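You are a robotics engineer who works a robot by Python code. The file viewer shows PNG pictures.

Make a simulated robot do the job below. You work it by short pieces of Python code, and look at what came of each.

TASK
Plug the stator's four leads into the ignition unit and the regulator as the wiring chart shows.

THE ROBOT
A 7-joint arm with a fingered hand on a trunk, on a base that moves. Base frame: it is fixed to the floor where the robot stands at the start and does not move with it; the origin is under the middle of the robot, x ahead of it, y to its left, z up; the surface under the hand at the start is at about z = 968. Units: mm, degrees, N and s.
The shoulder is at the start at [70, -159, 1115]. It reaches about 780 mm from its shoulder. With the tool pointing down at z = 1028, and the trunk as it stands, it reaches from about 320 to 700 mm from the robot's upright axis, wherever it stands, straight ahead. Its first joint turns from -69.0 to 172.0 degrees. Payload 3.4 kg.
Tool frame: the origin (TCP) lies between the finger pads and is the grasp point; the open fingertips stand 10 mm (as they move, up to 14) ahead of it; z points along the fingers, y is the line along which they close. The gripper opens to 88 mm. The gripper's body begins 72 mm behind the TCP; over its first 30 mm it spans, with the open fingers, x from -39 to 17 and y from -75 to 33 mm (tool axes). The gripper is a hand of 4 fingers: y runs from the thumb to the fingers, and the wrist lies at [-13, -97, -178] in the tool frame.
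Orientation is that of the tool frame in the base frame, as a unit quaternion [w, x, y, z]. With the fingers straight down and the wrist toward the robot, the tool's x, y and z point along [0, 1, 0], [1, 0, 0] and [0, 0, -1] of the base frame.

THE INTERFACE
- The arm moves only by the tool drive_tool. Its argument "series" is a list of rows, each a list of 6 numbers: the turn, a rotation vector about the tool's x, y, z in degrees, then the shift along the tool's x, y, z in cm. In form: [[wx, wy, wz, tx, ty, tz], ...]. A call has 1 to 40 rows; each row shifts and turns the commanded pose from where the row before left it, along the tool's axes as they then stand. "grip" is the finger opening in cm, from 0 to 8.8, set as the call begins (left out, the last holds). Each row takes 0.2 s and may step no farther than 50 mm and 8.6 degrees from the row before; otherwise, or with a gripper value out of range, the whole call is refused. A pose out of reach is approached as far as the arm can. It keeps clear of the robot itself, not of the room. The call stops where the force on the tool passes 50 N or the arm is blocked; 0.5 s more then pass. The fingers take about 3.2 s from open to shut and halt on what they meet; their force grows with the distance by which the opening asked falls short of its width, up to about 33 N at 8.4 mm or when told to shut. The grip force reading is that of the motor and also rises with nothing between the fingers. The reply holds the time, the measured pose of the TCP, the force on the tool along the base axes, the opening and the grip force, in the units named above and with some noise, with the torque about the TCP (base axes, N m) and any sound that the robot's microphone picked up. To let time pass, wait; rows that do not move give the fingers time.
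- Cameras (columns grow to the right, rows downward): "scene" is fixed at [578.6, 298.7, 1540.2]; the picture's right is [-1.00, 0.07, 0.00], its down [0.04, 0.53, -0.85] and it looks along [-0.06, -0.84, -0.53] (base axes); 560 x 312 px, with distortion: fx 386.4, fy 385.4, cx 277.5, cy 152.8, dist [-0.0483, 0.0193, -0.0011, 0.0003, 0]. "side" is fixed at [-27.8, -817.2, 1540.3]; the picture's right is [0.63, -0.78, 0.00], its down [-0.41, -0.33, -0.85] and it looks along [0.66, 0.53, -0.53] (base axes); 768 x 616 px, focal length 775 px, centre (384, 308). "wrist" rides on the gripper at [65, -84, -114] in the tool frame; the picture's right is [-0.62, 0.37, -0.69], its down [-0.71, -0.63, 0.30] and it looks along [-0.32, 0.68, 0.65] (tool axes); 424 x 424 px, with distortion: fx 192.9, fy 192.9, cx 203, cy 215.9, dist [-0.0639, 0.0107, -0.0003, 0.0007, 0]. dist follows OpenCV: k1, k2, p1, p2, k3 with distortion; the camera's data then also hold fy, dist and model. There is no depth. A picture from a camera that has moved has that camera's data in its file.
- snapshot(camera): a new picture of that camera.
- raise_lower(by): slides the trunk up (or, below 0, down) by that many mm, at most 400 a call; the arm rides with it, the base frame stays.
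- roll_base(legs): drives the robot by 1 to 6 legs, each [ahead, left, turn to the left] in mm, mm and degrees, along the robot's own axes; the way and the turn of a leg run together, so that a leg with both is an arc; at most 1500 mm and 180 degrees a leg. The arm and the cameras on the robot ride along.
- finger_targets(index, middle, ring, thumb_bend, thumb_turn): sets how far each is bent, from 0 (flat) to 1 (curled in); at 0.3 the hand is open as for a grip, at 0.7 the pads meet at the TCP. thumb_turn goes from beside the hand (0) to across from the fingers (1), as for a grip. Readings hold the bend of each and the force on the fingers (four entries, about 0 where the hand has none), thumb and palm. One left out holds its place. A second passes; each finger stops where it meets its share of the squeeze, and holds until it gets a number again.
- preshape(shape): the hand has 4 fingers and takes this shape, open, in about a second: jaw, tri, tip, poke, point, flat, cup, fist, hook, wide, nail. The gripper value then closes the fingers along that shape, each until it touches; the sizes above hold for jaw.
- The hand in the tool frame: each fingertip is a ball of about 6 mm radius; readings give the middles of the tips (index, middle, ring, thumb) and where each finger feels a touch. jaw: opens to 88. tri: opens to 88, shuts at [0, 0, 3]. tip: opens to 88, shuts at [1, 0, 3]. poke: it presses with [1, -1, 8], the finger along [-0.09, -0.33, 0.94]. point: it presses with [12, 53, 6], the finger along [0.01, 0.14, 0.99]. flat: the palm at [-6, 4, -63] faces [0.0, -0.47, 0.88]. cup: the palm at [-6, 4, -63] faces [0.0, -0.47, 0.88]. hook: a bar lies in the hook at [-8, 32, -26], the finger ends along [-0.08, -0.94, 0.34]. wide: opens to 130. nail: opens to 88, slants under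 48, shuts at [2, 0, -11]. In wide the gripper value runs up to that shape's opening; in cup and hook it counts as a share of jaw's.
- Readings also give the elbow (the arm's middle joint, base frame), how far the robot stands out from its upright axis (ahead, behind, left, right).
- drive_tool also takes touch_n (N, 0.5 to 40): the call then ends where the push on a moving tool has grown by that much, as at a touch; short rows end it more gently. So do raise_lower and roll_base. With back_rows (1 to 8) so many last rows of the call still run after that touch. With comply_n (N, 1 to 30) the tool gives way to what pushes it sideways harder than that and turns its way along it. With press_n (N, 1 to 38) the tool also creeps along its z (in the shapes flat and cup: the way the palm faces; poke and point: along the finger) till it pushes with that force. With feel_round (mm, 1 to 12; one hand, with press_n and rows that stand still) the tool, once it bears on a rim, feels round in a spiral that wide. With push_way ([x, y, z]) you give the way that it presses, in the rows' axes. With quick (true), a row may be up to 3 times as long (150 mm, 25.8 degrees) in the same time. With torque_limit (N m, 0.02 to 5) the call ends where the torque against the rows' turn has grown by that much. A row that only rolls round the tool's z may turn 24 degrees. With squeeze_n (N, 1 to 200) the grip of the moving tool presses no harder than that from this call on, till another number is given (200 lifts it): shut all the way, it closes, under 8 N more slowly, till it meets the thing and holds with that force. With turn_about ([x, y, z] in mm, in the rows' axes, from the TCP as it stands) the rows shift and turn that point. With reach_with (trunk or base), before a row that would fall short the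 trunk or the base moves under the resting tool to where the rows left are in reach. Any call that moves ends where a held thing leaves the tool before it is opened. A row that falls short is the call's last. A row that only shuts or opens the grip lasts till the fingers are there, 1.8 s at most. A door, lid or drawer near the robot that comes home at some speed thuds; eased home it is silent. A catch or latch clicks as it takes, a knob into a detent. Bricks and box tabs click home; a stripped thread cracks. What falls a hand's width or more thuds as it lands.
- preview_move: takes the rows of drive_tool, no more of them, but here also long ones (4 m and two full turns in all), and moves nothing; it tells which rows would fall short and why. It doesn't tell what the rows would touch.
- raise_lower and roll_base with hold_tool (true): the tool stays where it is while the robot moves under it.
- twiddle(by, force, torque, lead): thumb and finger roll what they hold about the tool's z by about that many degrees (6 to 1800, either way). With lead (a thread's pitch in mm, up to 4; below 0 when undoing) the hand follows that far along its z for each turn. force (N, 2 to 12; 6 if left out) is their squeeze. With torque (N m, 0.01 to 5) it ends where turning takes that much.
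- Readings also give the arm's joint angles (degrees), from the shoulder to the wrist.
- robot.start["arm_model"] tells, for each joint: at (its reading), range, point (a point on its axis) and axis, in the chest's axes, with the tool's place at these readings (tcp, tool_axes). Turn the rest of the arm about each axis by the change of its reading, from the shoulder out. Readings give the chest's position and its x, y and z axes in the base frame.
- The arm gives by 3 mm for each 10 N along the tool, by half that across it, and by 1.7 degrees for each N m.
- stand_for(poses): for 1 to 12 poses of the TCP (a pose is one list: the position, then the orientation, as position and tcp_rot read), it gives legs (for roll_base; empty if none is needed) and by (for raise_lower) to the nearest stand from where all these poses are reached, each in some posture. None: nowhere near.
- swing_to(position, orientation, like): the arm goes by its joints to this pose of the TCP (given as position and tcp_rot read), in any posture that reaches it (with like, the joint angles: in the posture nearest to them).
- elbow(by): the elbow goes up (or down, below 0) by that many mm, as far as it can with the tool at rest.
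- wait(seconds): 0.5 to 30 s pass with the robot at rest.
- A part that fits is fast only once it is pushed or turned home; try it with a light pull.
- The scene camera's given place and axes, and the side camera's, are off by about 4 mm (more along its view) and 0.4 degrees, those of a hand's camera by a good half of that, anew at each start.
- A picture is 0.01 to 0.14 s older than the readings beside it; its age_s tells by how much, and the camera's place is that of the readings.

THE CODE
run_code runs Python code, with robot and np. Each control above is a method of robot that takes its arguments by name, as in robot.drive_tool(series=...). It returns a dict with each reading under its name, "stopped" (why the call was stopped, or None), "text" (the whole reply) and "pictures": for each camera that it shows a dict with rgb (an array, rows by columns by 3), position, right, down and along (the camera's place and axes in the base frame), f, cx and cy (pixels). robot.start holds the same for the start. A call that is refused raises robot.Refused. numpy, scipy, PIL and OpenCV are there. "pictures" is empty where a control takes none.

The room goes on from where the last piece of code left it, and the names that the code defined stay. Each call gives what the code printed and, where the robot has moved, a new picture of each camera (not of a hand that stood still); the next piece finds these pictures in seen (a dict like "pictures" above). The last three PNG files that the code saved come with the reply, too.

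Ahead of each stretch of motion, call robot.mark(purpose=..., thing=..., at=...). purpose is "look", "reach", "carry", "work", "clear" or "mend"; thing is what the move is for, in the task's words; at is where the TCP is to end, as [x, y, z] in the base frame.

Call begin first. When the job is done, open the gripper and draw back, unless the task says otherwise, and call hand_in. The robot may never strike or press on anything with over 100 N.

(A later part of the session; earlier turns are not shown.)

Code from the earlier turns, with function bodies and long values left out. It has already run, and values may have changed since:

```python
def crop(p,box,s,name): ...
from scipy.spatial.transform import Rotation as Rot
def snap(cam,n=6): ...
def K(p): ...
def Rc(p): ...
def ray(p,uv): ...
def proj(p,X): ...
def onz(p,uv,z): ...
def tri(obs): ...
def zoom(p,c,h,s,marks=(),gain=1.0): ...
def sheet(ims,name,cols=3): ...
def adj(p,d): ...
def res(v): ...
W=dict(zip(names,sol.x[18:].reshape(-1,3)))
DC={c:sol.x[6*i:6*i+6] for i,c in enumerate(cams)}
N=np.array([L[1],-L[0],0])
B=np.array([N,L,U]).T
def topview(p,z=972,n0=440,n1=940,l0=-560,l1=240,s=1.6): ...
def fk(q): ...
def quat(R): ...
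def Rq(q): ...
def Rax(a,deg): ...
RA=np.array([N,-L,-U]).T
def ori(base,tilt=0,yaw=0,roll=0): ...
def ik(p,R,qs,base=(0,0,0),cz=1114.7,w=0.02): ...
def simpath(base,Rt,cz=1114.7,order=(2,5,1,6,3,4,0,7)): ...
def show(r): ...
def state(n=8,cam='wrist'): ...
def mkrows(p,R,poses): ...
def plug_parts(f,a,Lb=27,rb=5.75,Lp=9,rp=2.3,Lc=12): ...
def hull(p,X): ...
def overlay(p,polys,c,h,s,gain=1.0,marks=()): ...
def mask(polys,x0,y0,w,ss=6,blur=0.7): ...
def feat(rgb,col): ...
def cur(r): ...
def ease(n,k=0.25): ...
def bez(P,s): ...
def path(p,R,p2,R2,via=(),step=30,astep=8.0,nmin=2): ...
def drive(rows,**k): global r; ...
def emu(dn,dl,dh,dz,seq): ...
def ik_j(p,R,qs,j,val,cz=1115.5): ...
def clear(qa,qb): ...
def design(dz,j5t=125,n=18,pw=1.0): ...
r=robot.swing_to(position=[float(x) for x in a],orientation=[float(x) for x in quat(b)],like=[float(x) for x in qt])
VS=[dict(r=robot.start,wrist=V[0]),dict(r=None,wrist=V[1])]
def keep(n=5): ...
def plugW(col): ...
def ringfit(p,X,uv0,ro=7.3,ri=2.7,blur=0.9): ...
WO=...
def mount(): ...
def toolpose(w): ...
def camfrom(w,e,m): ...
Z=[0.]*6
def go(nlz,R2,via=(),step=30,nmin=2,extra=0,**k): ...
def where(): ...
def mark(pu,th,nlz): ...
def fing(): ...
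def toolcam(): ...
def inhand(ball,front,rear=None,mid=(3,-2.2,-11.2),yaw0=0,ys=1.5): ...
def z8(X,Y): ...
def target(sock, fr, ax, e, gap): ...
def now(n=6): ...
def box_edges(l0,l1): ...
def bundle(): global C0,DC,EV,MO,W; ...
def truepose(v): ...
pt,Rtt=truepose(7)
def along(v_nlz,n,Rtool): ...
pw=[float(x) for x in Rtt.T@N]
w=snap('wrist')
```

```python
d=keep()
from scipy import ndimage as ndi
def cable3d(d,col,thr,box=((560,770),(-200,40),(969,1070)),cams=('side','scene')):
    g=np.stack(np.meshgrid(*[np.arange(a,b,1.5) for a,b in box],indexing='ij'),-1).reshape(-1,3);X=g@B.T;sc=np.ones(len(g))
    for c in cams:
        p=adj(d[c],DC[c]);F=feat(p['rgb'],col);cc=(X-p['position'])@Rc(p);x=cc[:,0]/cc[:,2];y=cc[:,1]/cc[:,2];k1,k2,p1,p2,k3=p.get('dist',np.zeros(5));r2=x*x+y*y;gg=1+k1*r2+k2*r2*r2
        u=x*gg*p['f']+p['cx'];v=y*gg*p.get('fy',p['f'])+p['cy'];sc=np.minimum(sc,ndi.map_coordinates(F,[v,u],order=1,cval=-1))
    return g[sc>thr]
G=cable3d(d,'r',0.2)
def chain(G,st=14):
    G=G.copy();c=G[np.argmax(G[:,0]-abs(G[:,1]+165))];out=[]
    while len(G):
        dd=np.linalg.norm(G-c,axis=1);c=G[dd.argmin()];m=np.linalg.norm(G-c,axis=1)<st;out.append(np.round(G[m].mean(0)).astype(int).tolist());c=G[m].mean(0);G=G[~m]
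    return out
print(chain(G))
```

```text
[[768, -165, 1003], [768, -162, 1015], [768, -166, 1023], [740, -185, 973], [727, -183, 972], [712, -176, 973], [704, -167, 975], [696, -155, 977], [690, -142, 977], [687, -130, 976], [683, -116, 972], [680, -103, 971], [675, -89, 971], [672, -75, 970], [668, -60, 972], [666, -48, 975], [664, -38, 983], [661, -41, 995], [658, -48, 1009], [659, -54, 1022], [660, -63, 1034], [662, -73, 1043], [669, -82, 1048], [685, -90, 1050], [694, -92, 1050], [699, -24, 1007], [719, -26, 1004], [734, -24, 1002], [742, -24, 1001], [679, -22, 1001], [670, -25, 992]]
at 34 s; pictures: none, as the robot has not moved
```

```python
tc=toolcam()
def onx(uv,x):
    o,dv=ray(tc,uv);return o+dv*(x-o[0])/dv[0]
print('thumb joint open',onx((182.6,281.4),7),onx((182.6,281.4),9),'shut',onx(z8(375,655),9),onx(z8(375,655),11))
mark('clear','red lead',[735,-15,1035])
drive([Z],grip=1.8);fing()
p,R=now(1)
Ry=ori(RA,0.25,2.8)
mark('reach','yellow lead',[670,16,1010])
go([670,16,1010],Ry,via=[[762,-26,1045],[690,10,1060]],step=16);where()
d=keep();w=camfrom(d['wrist'],EV[6],MO);print(len(VS)-1)
zoom(d['side'],(400,300),60,8,gain=1.3).save('b.png')
sheet([overlay(w,[hull(w,x) for x in plug_parts(W['CHARGE'],N,25.5,5.25,0.1,2.5)],proj(w,W['CHARGE']-N*15),50,6,gain=1.3),zoom(w,proj(w,W['y_c']),50,6,proj(w,[W[k] for k in ['y_c','y_tip','w_c','w_tip']]),gain=1.5)],'a.png',2)
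```

```text
thumb joint open [  7.   -36.86 -18.5 ] [  9.   -38.54 -21.78] shut [  9.   -31.26 -20.36] [ 11.   -33.19 -23.69]
stop: None | t 35.9 | nlz [760.82 -25.98 998.3 ] | F [-0.2  -1.15  0.4 ] | w 18.5 0.1 | q [132.8, 6.9, -6.7, 88.2, 140.4, 63.3, -43.7]
{'fingertips': [[2.0, 15.4, -10.1], [-7.1, -3.1, -39.9], [-21.0, -5.0, -48.3], [1.3, -16.5, -11.6]], 'finger forces': [0.1, 0.1, 0.0, 0.1, 0.0, 0.0], 'touch': None} 
stop: None | t 38.7 | nlz [ 670.61   19.7  1009.2 ] | F [-0.07  0.19  0.7 ] | w 18.5 0.0 | q [143.9, -0.5, 0.6, 108.3, 141.3, 60.0, -37.0]
pose [ 670.52   18.42 1008.73] [-0.01 -0.2   2.44]
10
at 39 s; pictures: scene, wrist, side, b.png, a.png
```

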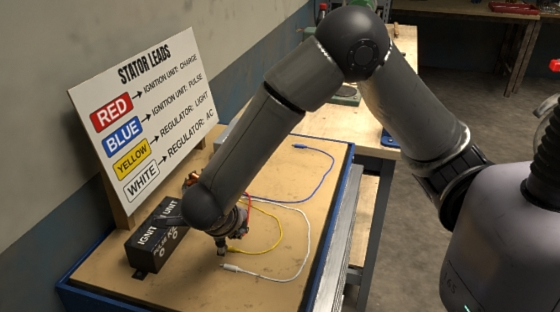

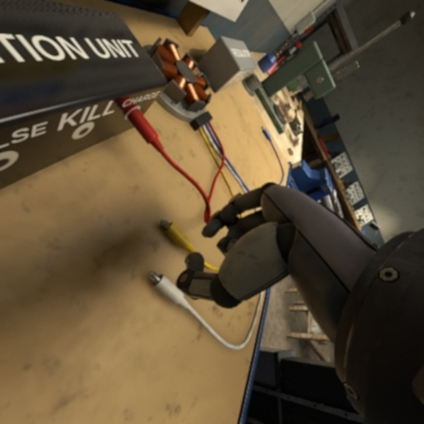

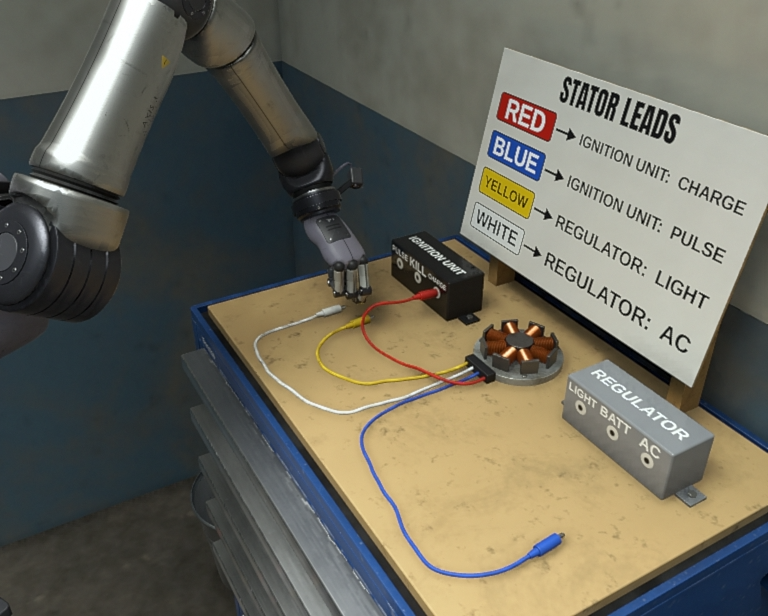

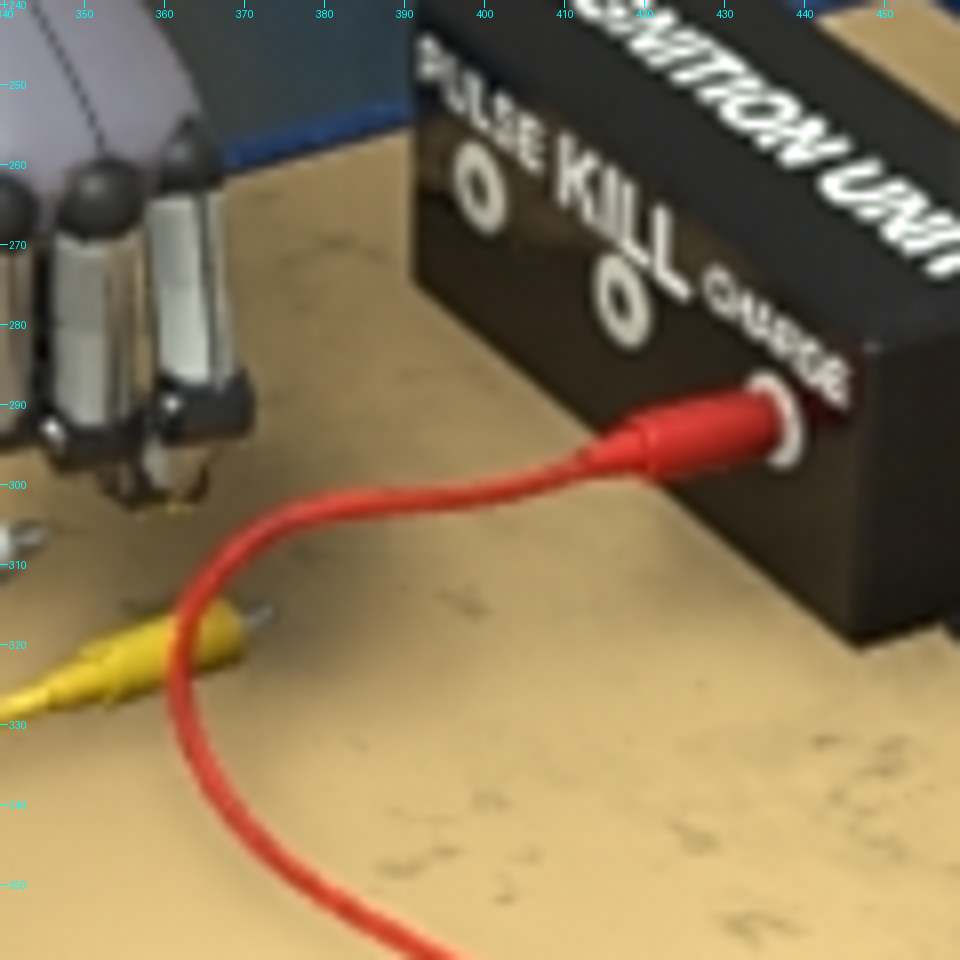

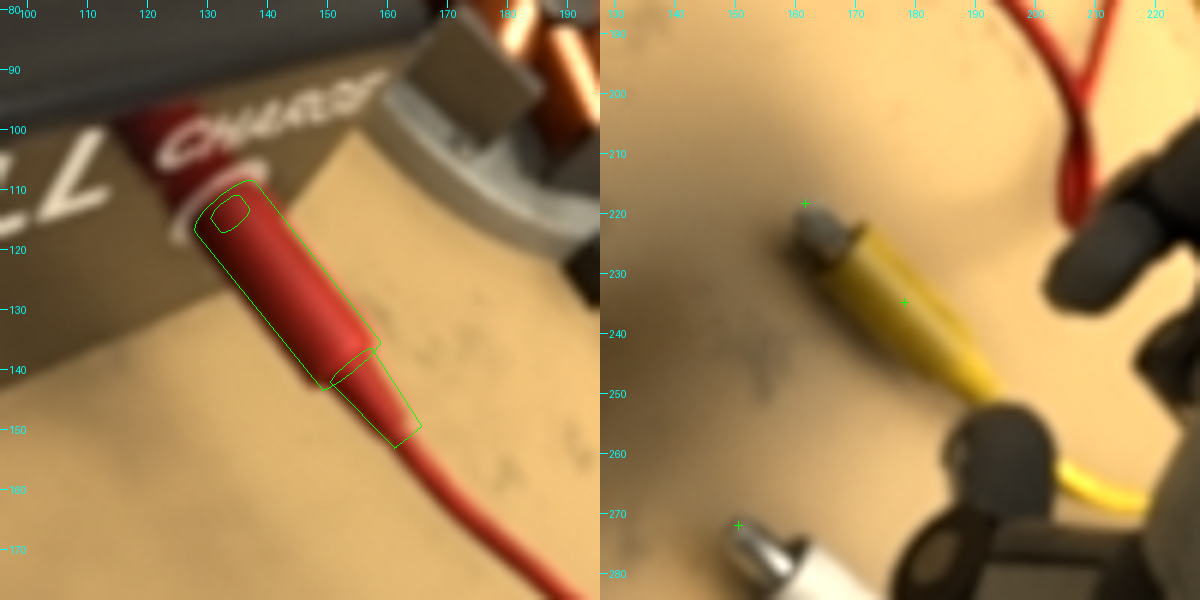

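```python
def now(n=1):
    p_,R_=toolpose(robot.snapshot(camera='wrist')['pictures']['wrist']);p2,R2=cur(r)
    return (p_+p2-R2@np.array([.45,0,-.8]))/2,Rot.from_matrix([R_,R2]).mean().as_matrix()
mark('reach','yellow lead',[671.8,-0.8,970.5])
go([671.8,-0.8,973],Ry,via=[[671,19,975],[671.8,-2,998]],step=6);where()
drive([Z]*6,press_n=3);where();fing()
d=keep();print(len(VS)-1);zoom(d['wrist'],(200,250),60,8,gain=2.2).save('a.png');zoom(d['side'],(380,310),60,8,gain=1.3).save('b.png')
```

```text
stop: None | t 41.3 | nlz [671.91  -0.81 975.  ] | F [-0.12 -0.8   0.3 ] | w 19.4 0.1 | q [139.2, -0.3, -2.7, 109.6, 138.8, 53.3, -35.5]
pose [671.91  -0.91 973.55] [ 0.1  -0.08  3.  ]
stop: None | t 42.8 | nlz [672.85  -1.85 971.  ] | F [ 0.14 -0.91  3.5 ] | w 18.4 0.1 | q [138.4, -0.3, -2.7, 109.3, 138.6, 52.9, -35.1]
pose [672.22  -2.05 970.48] [ 0.01 -0.14  3.02]
{'fingertips': [[2.5, 15.5, -11.0], [-7.1, -3.1, -39.9], [-20.7, -5.1, -46.7], [1.3, -16.5, -11.6]], 'finger forces': [2.2, 0.0, 0.0, 0.1, 0.0, 0.1], 'touch': [[4.9, 11.2, -4.7], None, None, None]} 
11
at 43 s; pictures: scene, wrist, side, a.png, b.png
```

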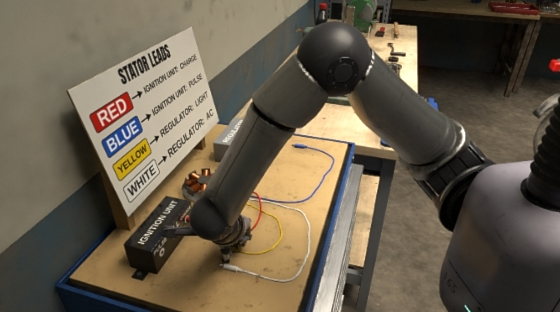

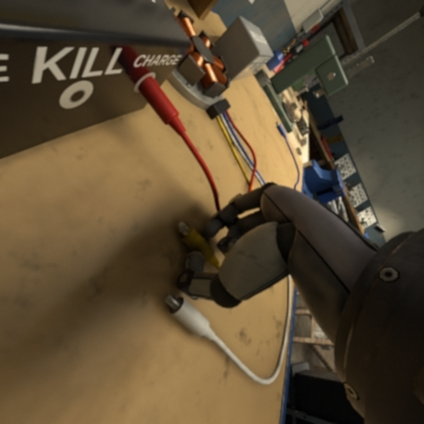

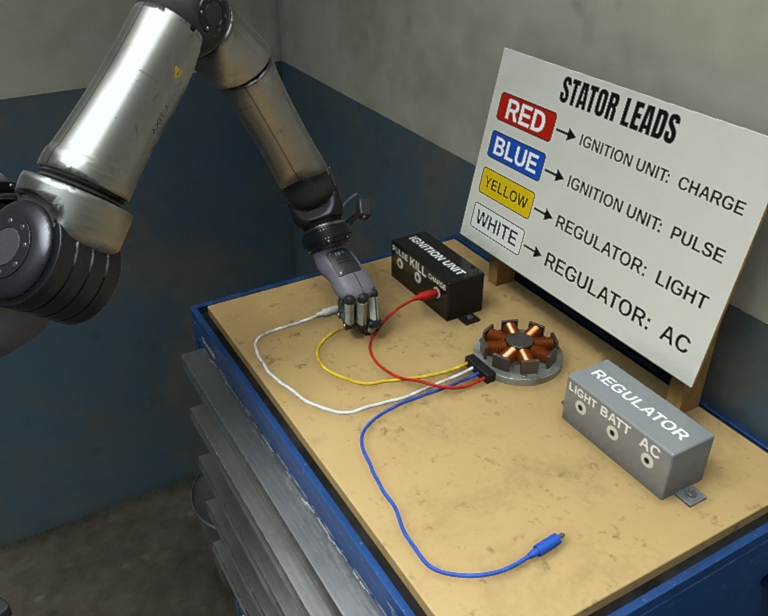

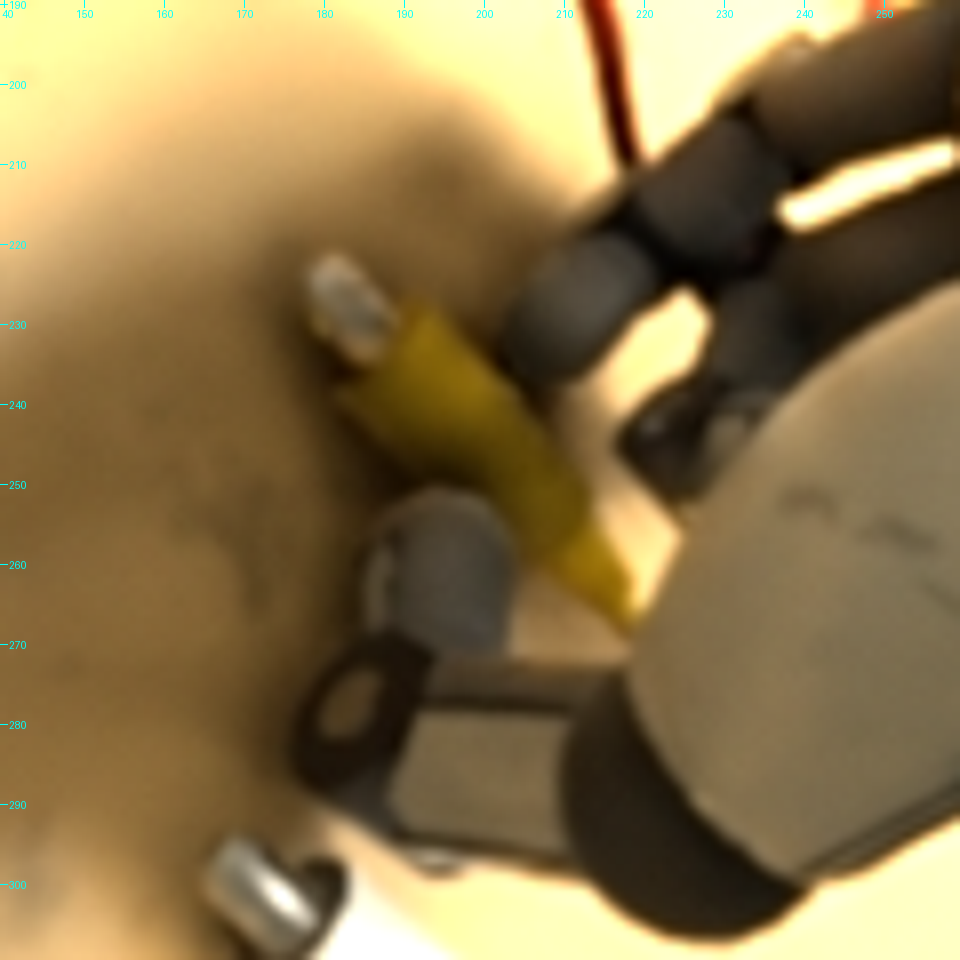

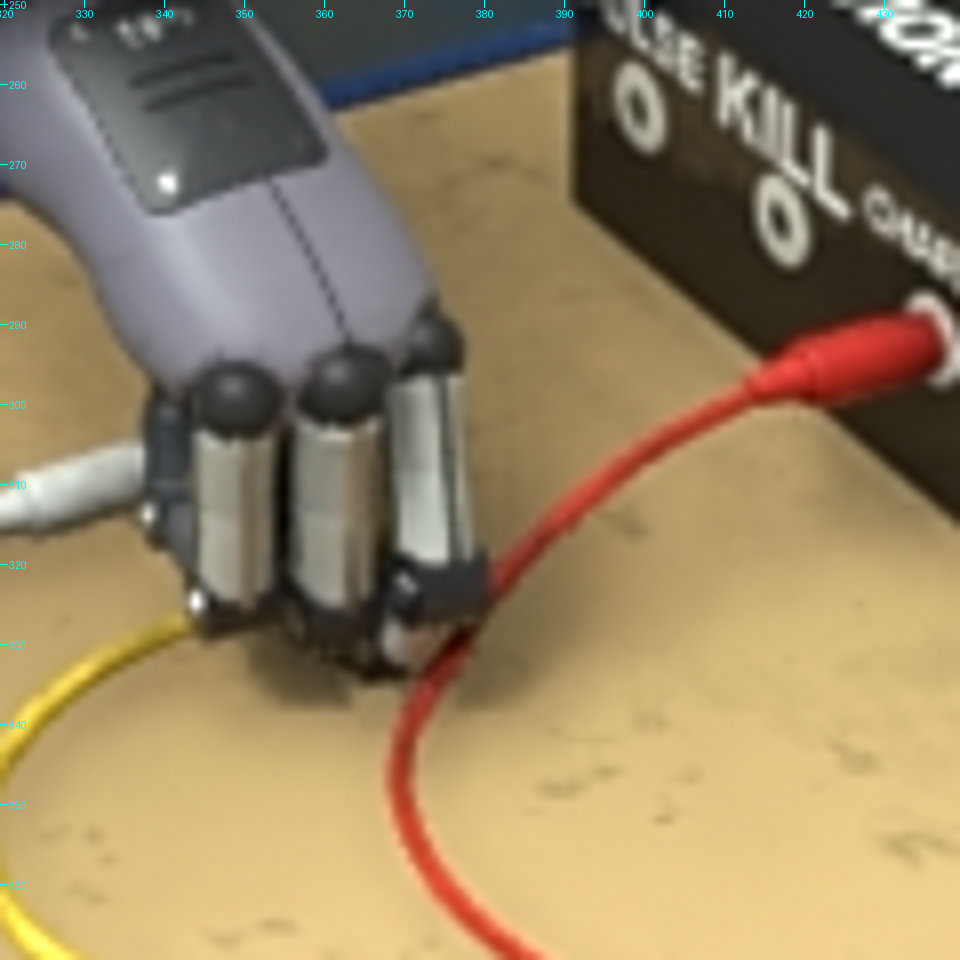

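```python
drive([Z]*5,grip=0,squeeze_n=5,press_n=3);fing()
assert 4<r['gripper_width']<10
mark('carry','yellow lead',[665,-311,1000])
drive([Z]*2+[[0,0,0,0,0,-0.4]]+[[0,0,0,-0.1,0,-0.8]]*3,grip=0,squeeze_n=18);where();fing()
d=keep();zoom(d['wrist'],(200,250),60,8,gain=2.2).save('a.png')
```

```text
stop: None | t 44.6 | nlz [672.97  -2.44 970.3 ] | F [-0.79 -0.73  4.4 ] | w 7.2 4.9 | q [138.2, -0.3, -2.8, 109.2, 138.5, 52.8, -35.0]
{'fingertips': [[2.8, 8.3, -11.2], [-7.7, -2.6, -47.3], [-20.8, -5.4, -53.7], [1.8, -12.3, -12.1]], 'finger forces': [7.3, 0.0, 0.0, 0.0, 5.1, 0.0], 'touch': [[3.9, 5.6, -8.9], None, None, [1.9, -8.3, -11.1]]} 
stop: None | t 46.4 | nlz [669.77  -3.58 996.3 ] | F [0.15 0.17 0.2 ] | w 5.8 17.6 | q [143.3, 0.6, -2.0, 110.9, 138.8, 56.0, -36.8]
pose [669.61  -3.62 996.05] [ 0.1  -0.04  3.  ]
{'fingertips': [[4.1, 7.9, -11.2], [-7.2, -1.1, -48.9], [-21.7, -2.8, -55.9], [2.0, -10.8, -11.9]], 'finger forces': [15.5, 0.0, 0.0, 0.1, 15.0, 0.1], 'touch': [[3.8, 4.4, -10.2], None, None, [1.8, -7.0, -10.6]]}
at 46 s; pictures: scene, wrist, side, a.png
```

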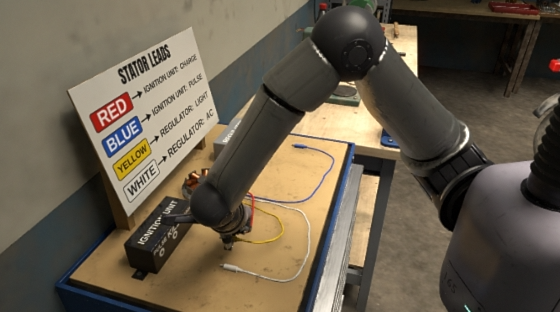

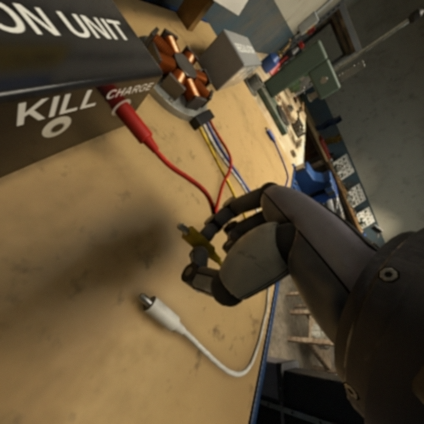

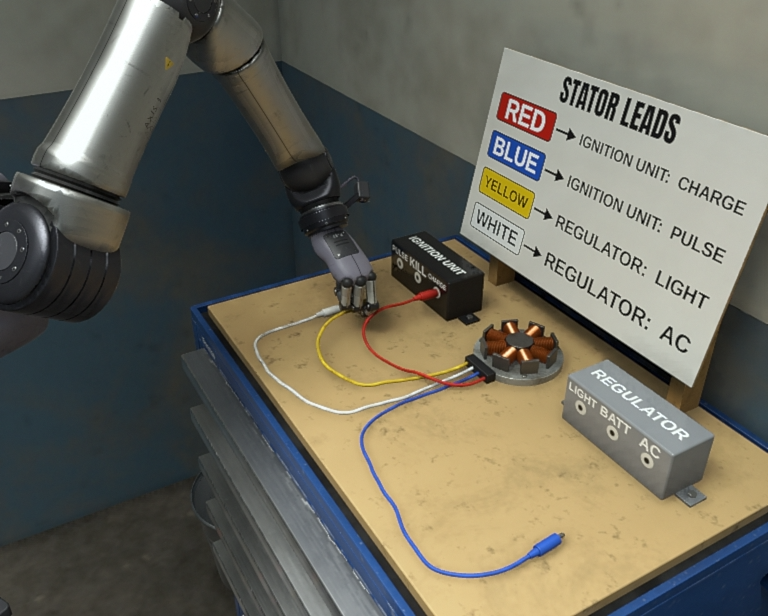

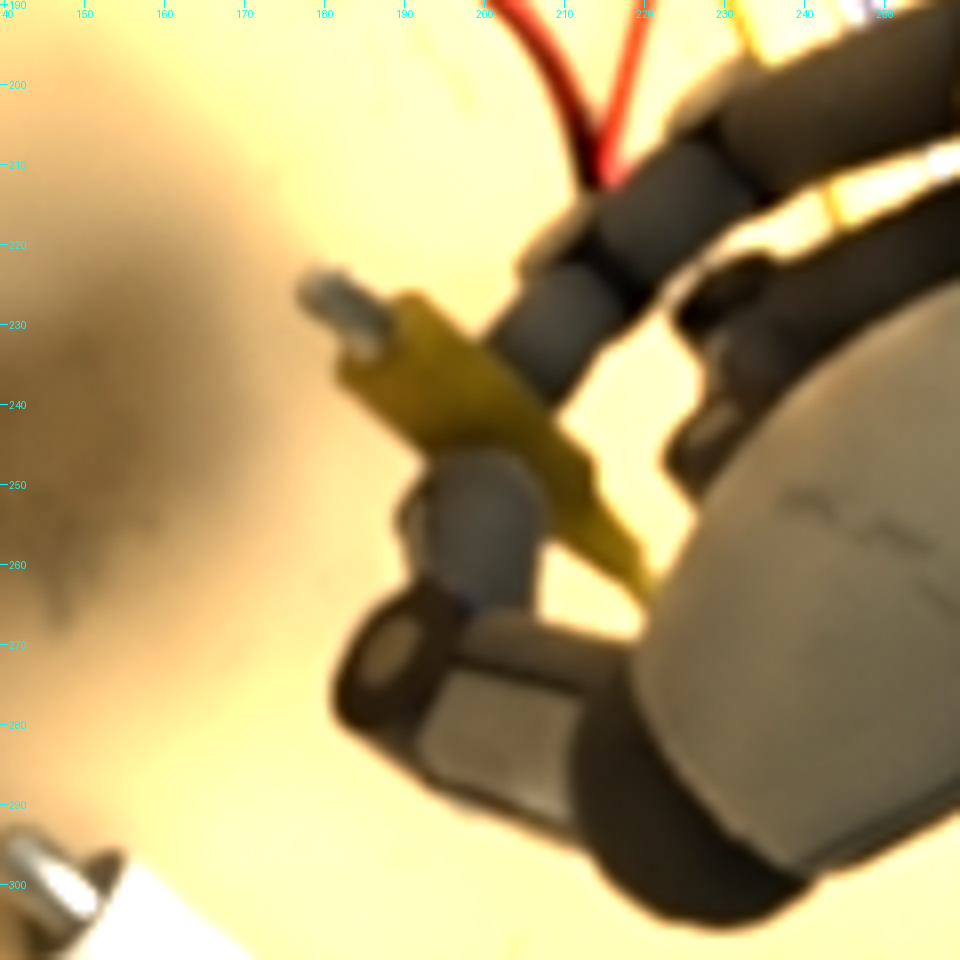

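```python
inhand(z8(324,293),z8(372,332),z8(645,588),mid=(3,-1.5,-11.2),yaw0=-6)
go([665,-311,999],ori(RA,1,-5.5),via=[[620,-10,1085],[600,-295,1075]],step=22);where();fing()
d=keep();v=len(VS)-1;print(v);zoom(d['wrist'],(200,250),60,8,gain=2.2).save('a.png')
w=camfrom(d['wrist'],EV[3],MO)
def landmarks(w,groups,name='b.png'):
    ims=[]
    for ks in groups:
        uv=proj(w,[W[k] for k in ks]).reshape(-1,2);c=np.round(uv.mean(0));print(ks,np.round(uv,1).tolist(),'origin',c-25)
        ims.append(zoom(w,c,25,8,uv,gain=1.3))
    sheet(ims,name,3)
landmarks(w,[['LIGHT'],['BATT','AC','r_fbr'],['r_ftl'],['r_fbl'],['b_c','b_tip'],['r_ftr']])
```

```text
fit [ 16.51  -1.38 -11.2   -6.5   -2.49] ball [ 25.94  -3.99 -12.19] cost 2.7
stop: None | t 51.0 | nlz [ 666.01 -309.3   998.3 ] | F [ 0.22 -0.02  0.5 ] | w 5.8 18.0 | q [150.6, 23.5, -45.9, 110.7, 121.9, 34.3, -56.4]
pose [ 665.54 -309.98  998.64] [-0.11 -1.34 -5.35]
{'fingertips': [[4.1, 7.9, -11.2], [-7.2, -1.1, -48.9], [-21.7, -2.8, -55.9], [2.0, -10.8, -11.9]], 'finger forces': [15.2, 0.0, 0.0, 0.1, 15.1, 0.0], 'touch': [[3.3, 3.9, -10.2], None, None, [1.8, -7.1, -11.0]]} 
13
['LIGHT'] [[63.8, 125.4]] origin [ 39. 100.]
['BATT', 'AC', 'r_fbr'] [[115.2, 99.4], [148.1, 83.6], [144.0, 99.6]] origin [111.  69.]
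['r_ftl'] [[23.5, 102.6]] origin [-1. 78.]
['r_fbl'] [[18.8, 175.6]] origin [ -6. 151.]
['b_c', 'b_tip'] [[225.0, 191.3], [213.3, 179.9]] origin [194. 161.]
['r_ftr'] [[176.3, 52.2]] origin [151.  27.]
at 51 s; pictures: scene, wrist, side, a.png, b.png
```

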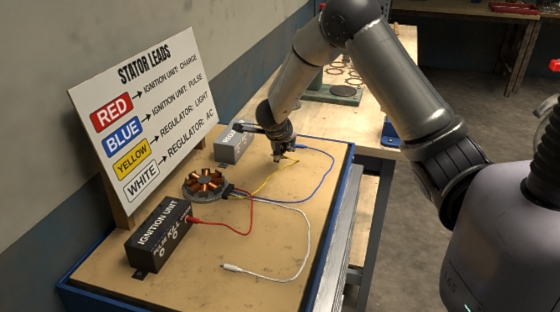

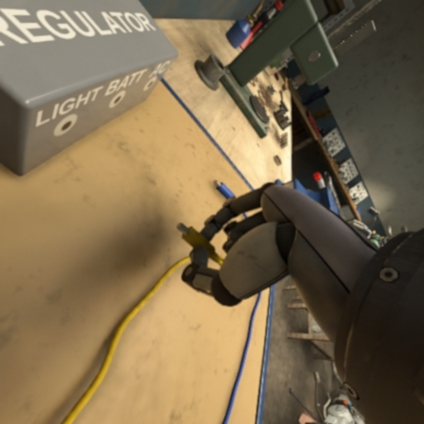

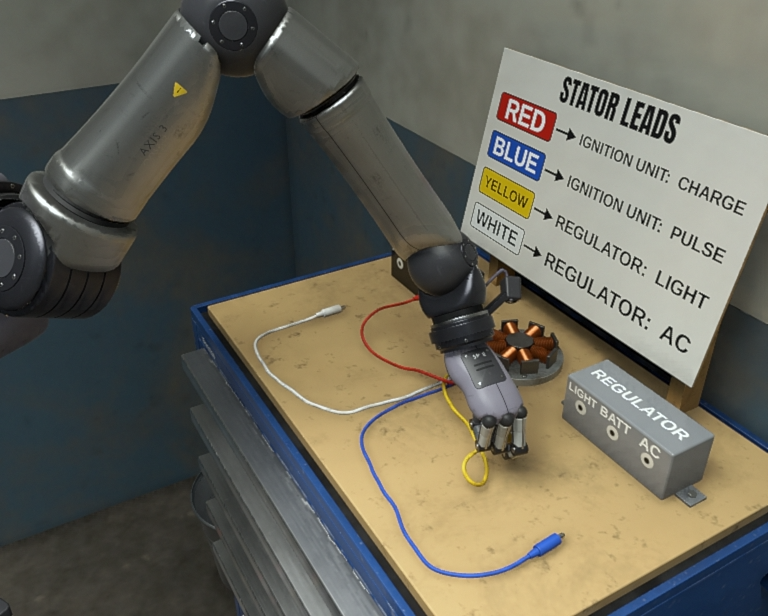

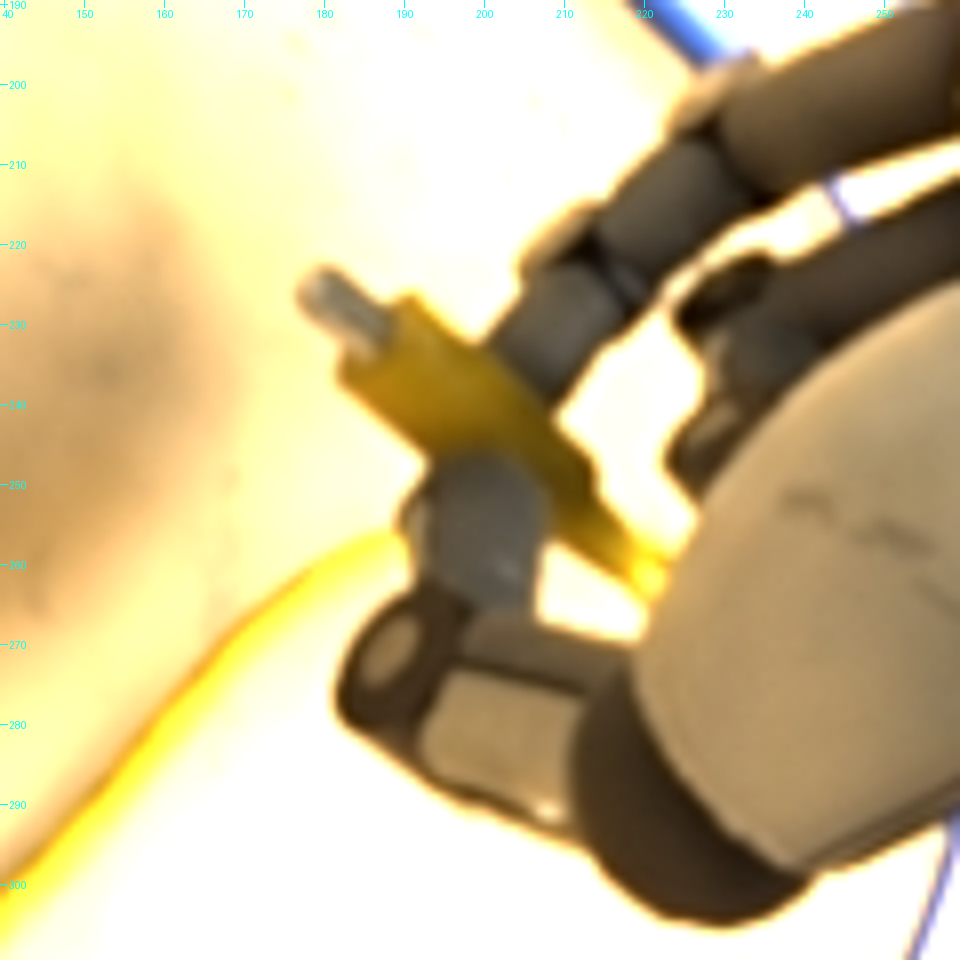

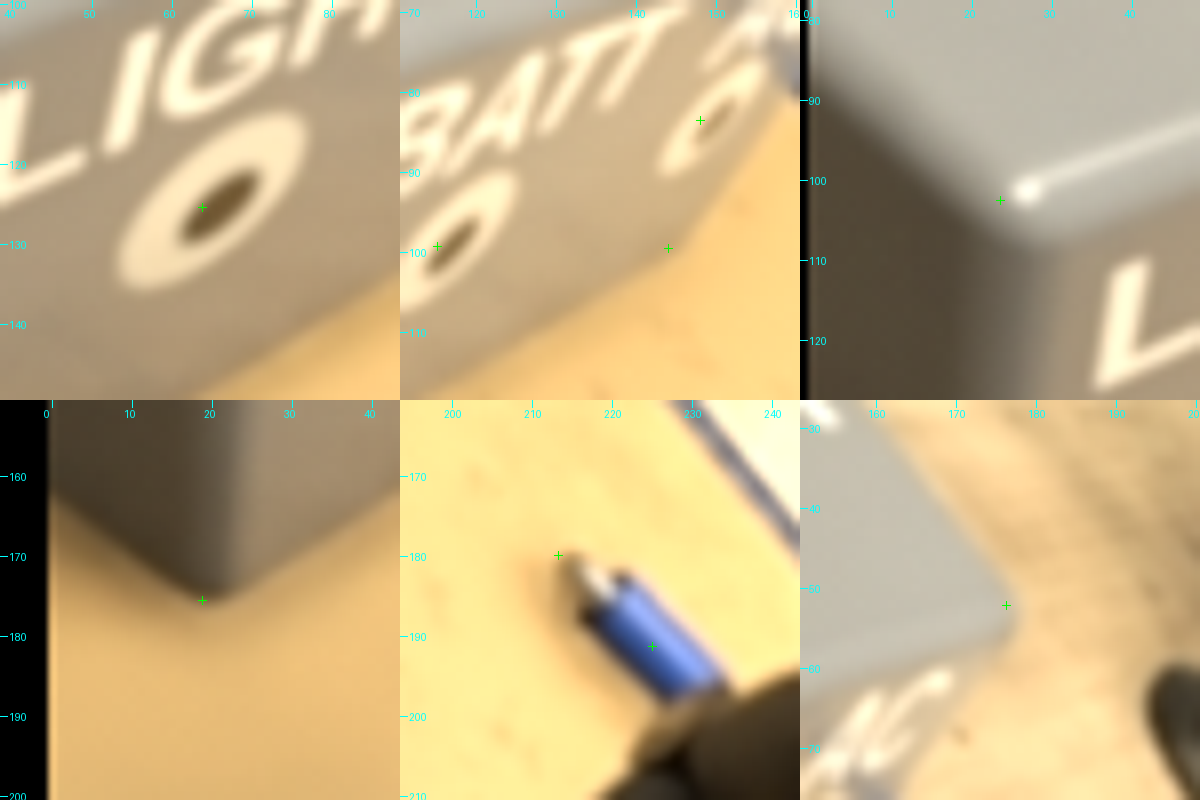

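```python
WO[13]=dict(LIGHT=ringfit(w,W['LIGHT'],(65.4,124.9)),BATT=ringfit(w,W['BATT'],(116.5,99)),AC=(149.6,83.1),r_fbr=(144.8,100.5),r_fbl=(19.5,176),r_ftl=(25.5,103.5),b_tip=(213.8,179.6),b_c=(225.7,190.9),r_ftr=(177.7,53))
print(WO[13]);bundle()
fr,ax=inhand(z8(324,292),z8(373,333),z8(645,583),mid=(3,-1.5,-11.3),yaw0=-5.5)
T,Rt=target('LIGHT',fr,ax,EV[13],0);print(T,np.degrees(Rot.from_matrix(Rt@RA.T).as_rotvec())@B)
p,R=toolpose(VS[13]['wrist']);t1=T-[14,0,0]
mark('carry','yellow lead',t1)
drive(mkrows(p,R,path(p,R,B@t1,Rt,step=13))+[Z]);where();fing()
d=keep();v=len(VS)-1;print(v);zoom(d['wrist'],(200,250),60,8,gain=2.2).save('a.png')
w=camfrom(d['wrist'],EV[13],MO)
zoom(w,(212,212),212,2,proj(w,[W[k] for k in ['r_ftl','r_ftr','b_c','b_tip','r_btl']])).save('b.png')
```

```text
{'LIGHT': array([ 65.97, 125.21]), 'BATT': array([117.05,  99.25]), 'AC': (149.6, 83.1), 'r_fbr': (144.8, 100.5), 'r_fbl': (19.5, 176), 'r_ftl': (25.5, 103.5), 'b_tip': (213.8, 179.6), 'b_c': (225.7, 190.9), 'r_ftr': (177.7, 53)}
side rms 0.26 r_fbr 0.67 | scene rms 0.19 r_ftl 0.65 | 0 rms 0.19 w_tip 0.51 | 1 rms 0.19 r_c 0.45 | 2 rms 0.3 r_ftl 0.86 | 3 rms 0.34 r_ftl 0.87 | 6 rms 0.3 w_c 0.53 | 7 rms 0.25 i_ftr 0.57 | 13 rms 0.44 r_fbr 0.93 | 
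cost 36.78048883962813 mount [-0.32 -1.18  0.75  0.06 -0.27  0.07]
0 [ 1.97 -2.07 -6.95 -0.29  0.08 -0.03]
1 [ 1.91 -1.82 -7.73 -0.25  0.16 -0.13]
2 [ 2.18 -0.21 -8.57 -0.17  0.27 -0.24]
3 [ 2.26 -0.37 -8.62 -0.04  0.25 -0.28]
6 [ 2.2  -0.02 -8.5  -0.14  0.28 -0.22]
7 [ 1.96 -1.22 -7.56 -0.23  0.27 -0.24]
13 [ 2.94  0.21 -9.26 -0.02  0.34 -0.27]
fit [ 16.21  -1.4  -11.31  -5.91  -0.99] ball [ 25.68  -3.75 -11.7 ] cost 1.4
[ 761.25 -311.16  998.91] [ 0.03  0.65 -5.63]
stop: None | t 53.6 | nlz [ 747.21 -309.89  998.9 ] | F [-0.41 -0.05 -0.2 ] | w 5.8 18.1 | q [143.2, 33.3, -34.3, 87.4, 127.0, 49.6, -65.8]
pose [ 746.33 -310.26  998.63] [-0.02  0.6  -5.83]
{'fingertips': [[4.1, 7.9, -11.2], [-7.2, -1.1, -48.9], [-21.7, -2.8, -55.9], [2.0, -10.8, -11.9]], 'finger forces': [15.3, 0.1, 0.0, 0.0, 15.0, 0.0], 'touch': [[2.8, 4.3, -9.9], None, None, [2.6, -7.0, -11.5]]} 
14
at 54 s; pictures: scene, wrist, side, a.png, b.png
```

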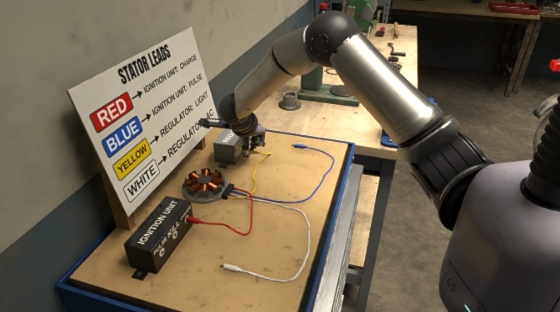

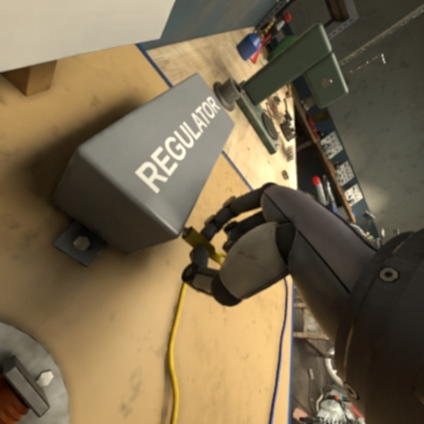

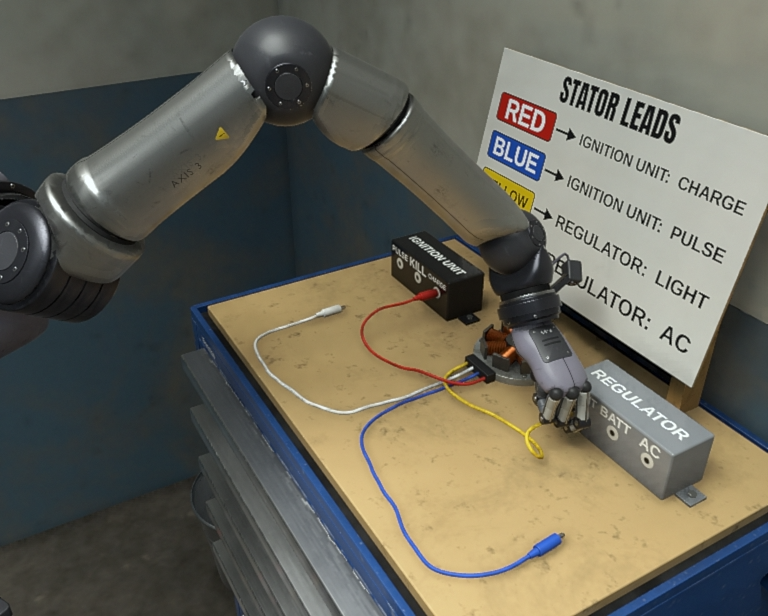

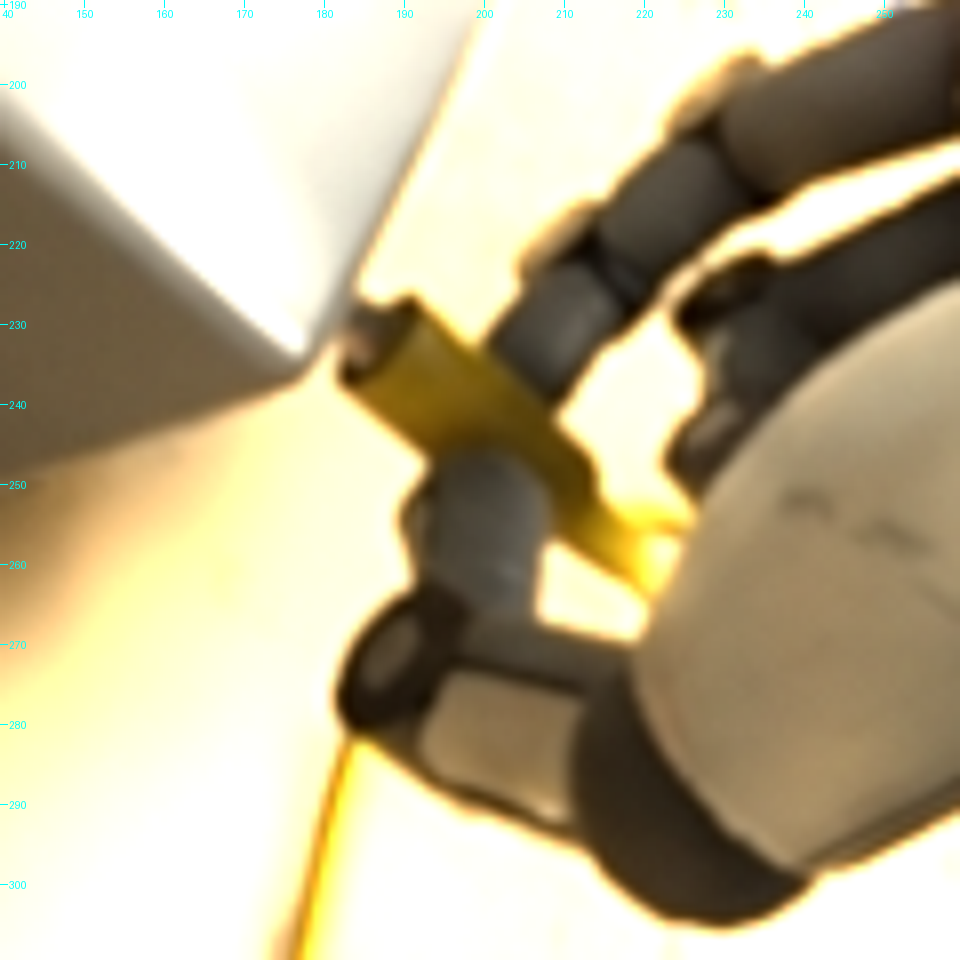

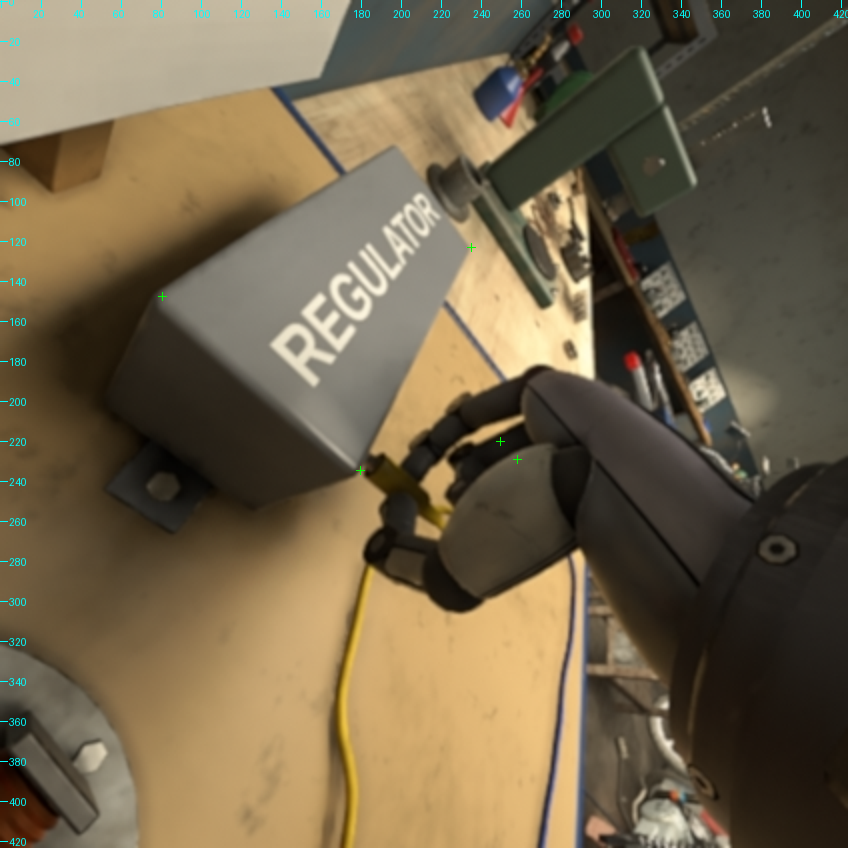

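```python
mark('work','yellow lead',T)
p,R=now()
drive(along([4,-0.5,0],2,R)+along([11.5,0,0],7,R),touch_n=7,grip=0,squeeze_n=20);where();fing();print(r.get('heard'))
w=snap('wrist');zoom(w,(200,250),60,8,gain=2.2).save('a.png')
```

```text
stop: None | t 55.8 | nlz [ 757.57 -311.45  997.2 ] | F [-5.83 -1.83  0.4 ] | w 4.4 20.7 | q [140.5, 34.0, -32.7, 83.0, 129.0, 51.2, -67.8]
pose [ 757.49 -311.9   997.06] [ 0.07  0.53 -6.  ]
{'fingertips': [[3.5, 7.4, -9.8], [-7.2, -1.1, -48.9], [-21.7, -2.8, -55.9], [0.2, -10.1, -11.8]], 'finger forces': [17.6, 0.1, 0.0, 0.0, 16.3, 0.1], 'touch': [[3.4, 4.6, -10.3], None, None, [0.7, -7.2, -11.5]]} 
None
at 56 s; pictures: scene, wrist, side, a.png
```

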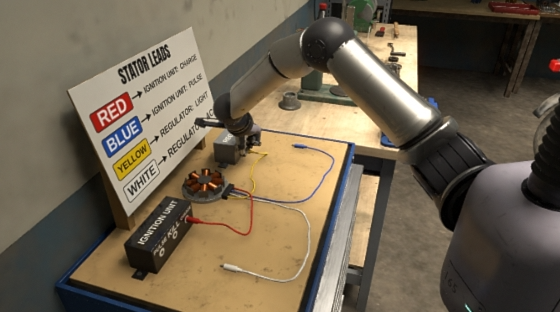

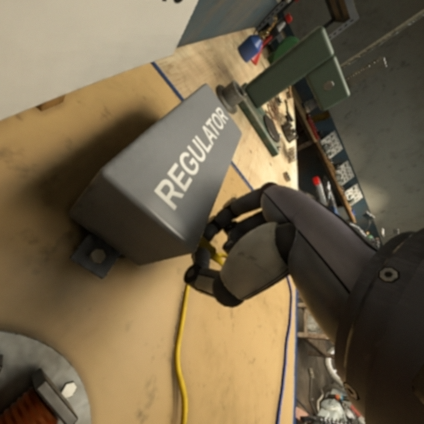

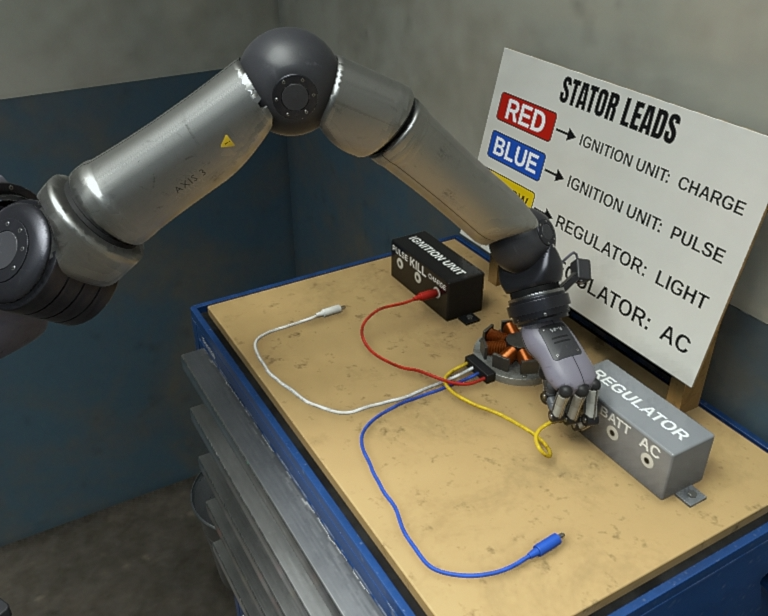

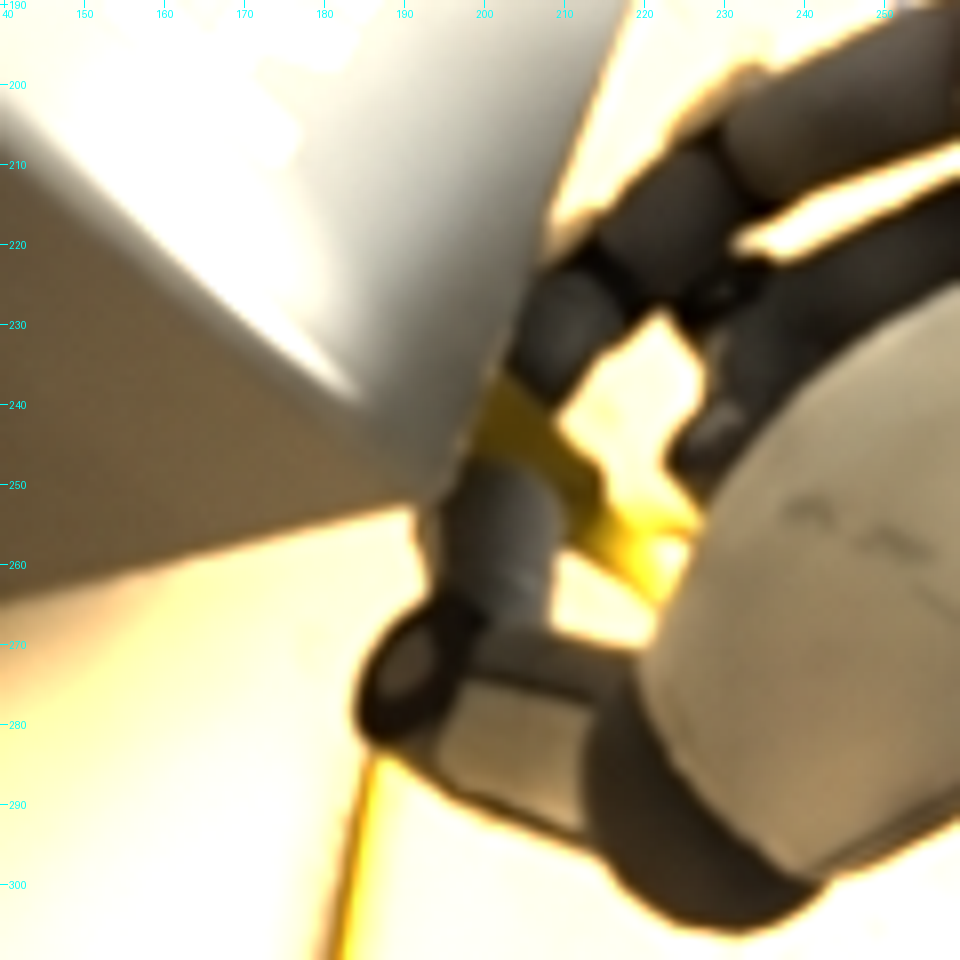

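```python
pw=[float(x) for x in R.T@N]
drive([[0,0,0.5,0,0,0]]*4+[Z]*6,press_n=16,push_way=pw);where();fing();print(r.get('heard'),r['text'].split('\n')[-1])
w=snap('wrist');zoom(w,(200,250),60,8,gain=2.2).save('a.png')
```

```text
stop: None | t 58.1 | nlz [ 765.79 -311.06  997.9 ] | F [-10.13  -0.71   1.6 ] | w 4.3 19.4 | q [138.5, 35.2, -30.8, 79.0, 130.2, 54.1, -68.3]
pose [ 765.11 -311.58  997.75] [ 0.12  0.74 -7.77]
{'fingertips': [[3.5, 7.4, -9.8], [-7.2, -1.1, -48.9], [-21.7, -2.8, -55.9], [-1.0, -10.1, -11.7]], 'finger forces': [18.8, 0.0, 0.1, 0.0, 18.6, 0.0], 'touch': [[2.2, 3.6, -9.8], None, None, [0.0, -6.7, -10.5]]} 
snap heard: snap
at 58 s; pictures: scene, wrist, side, a.png
```

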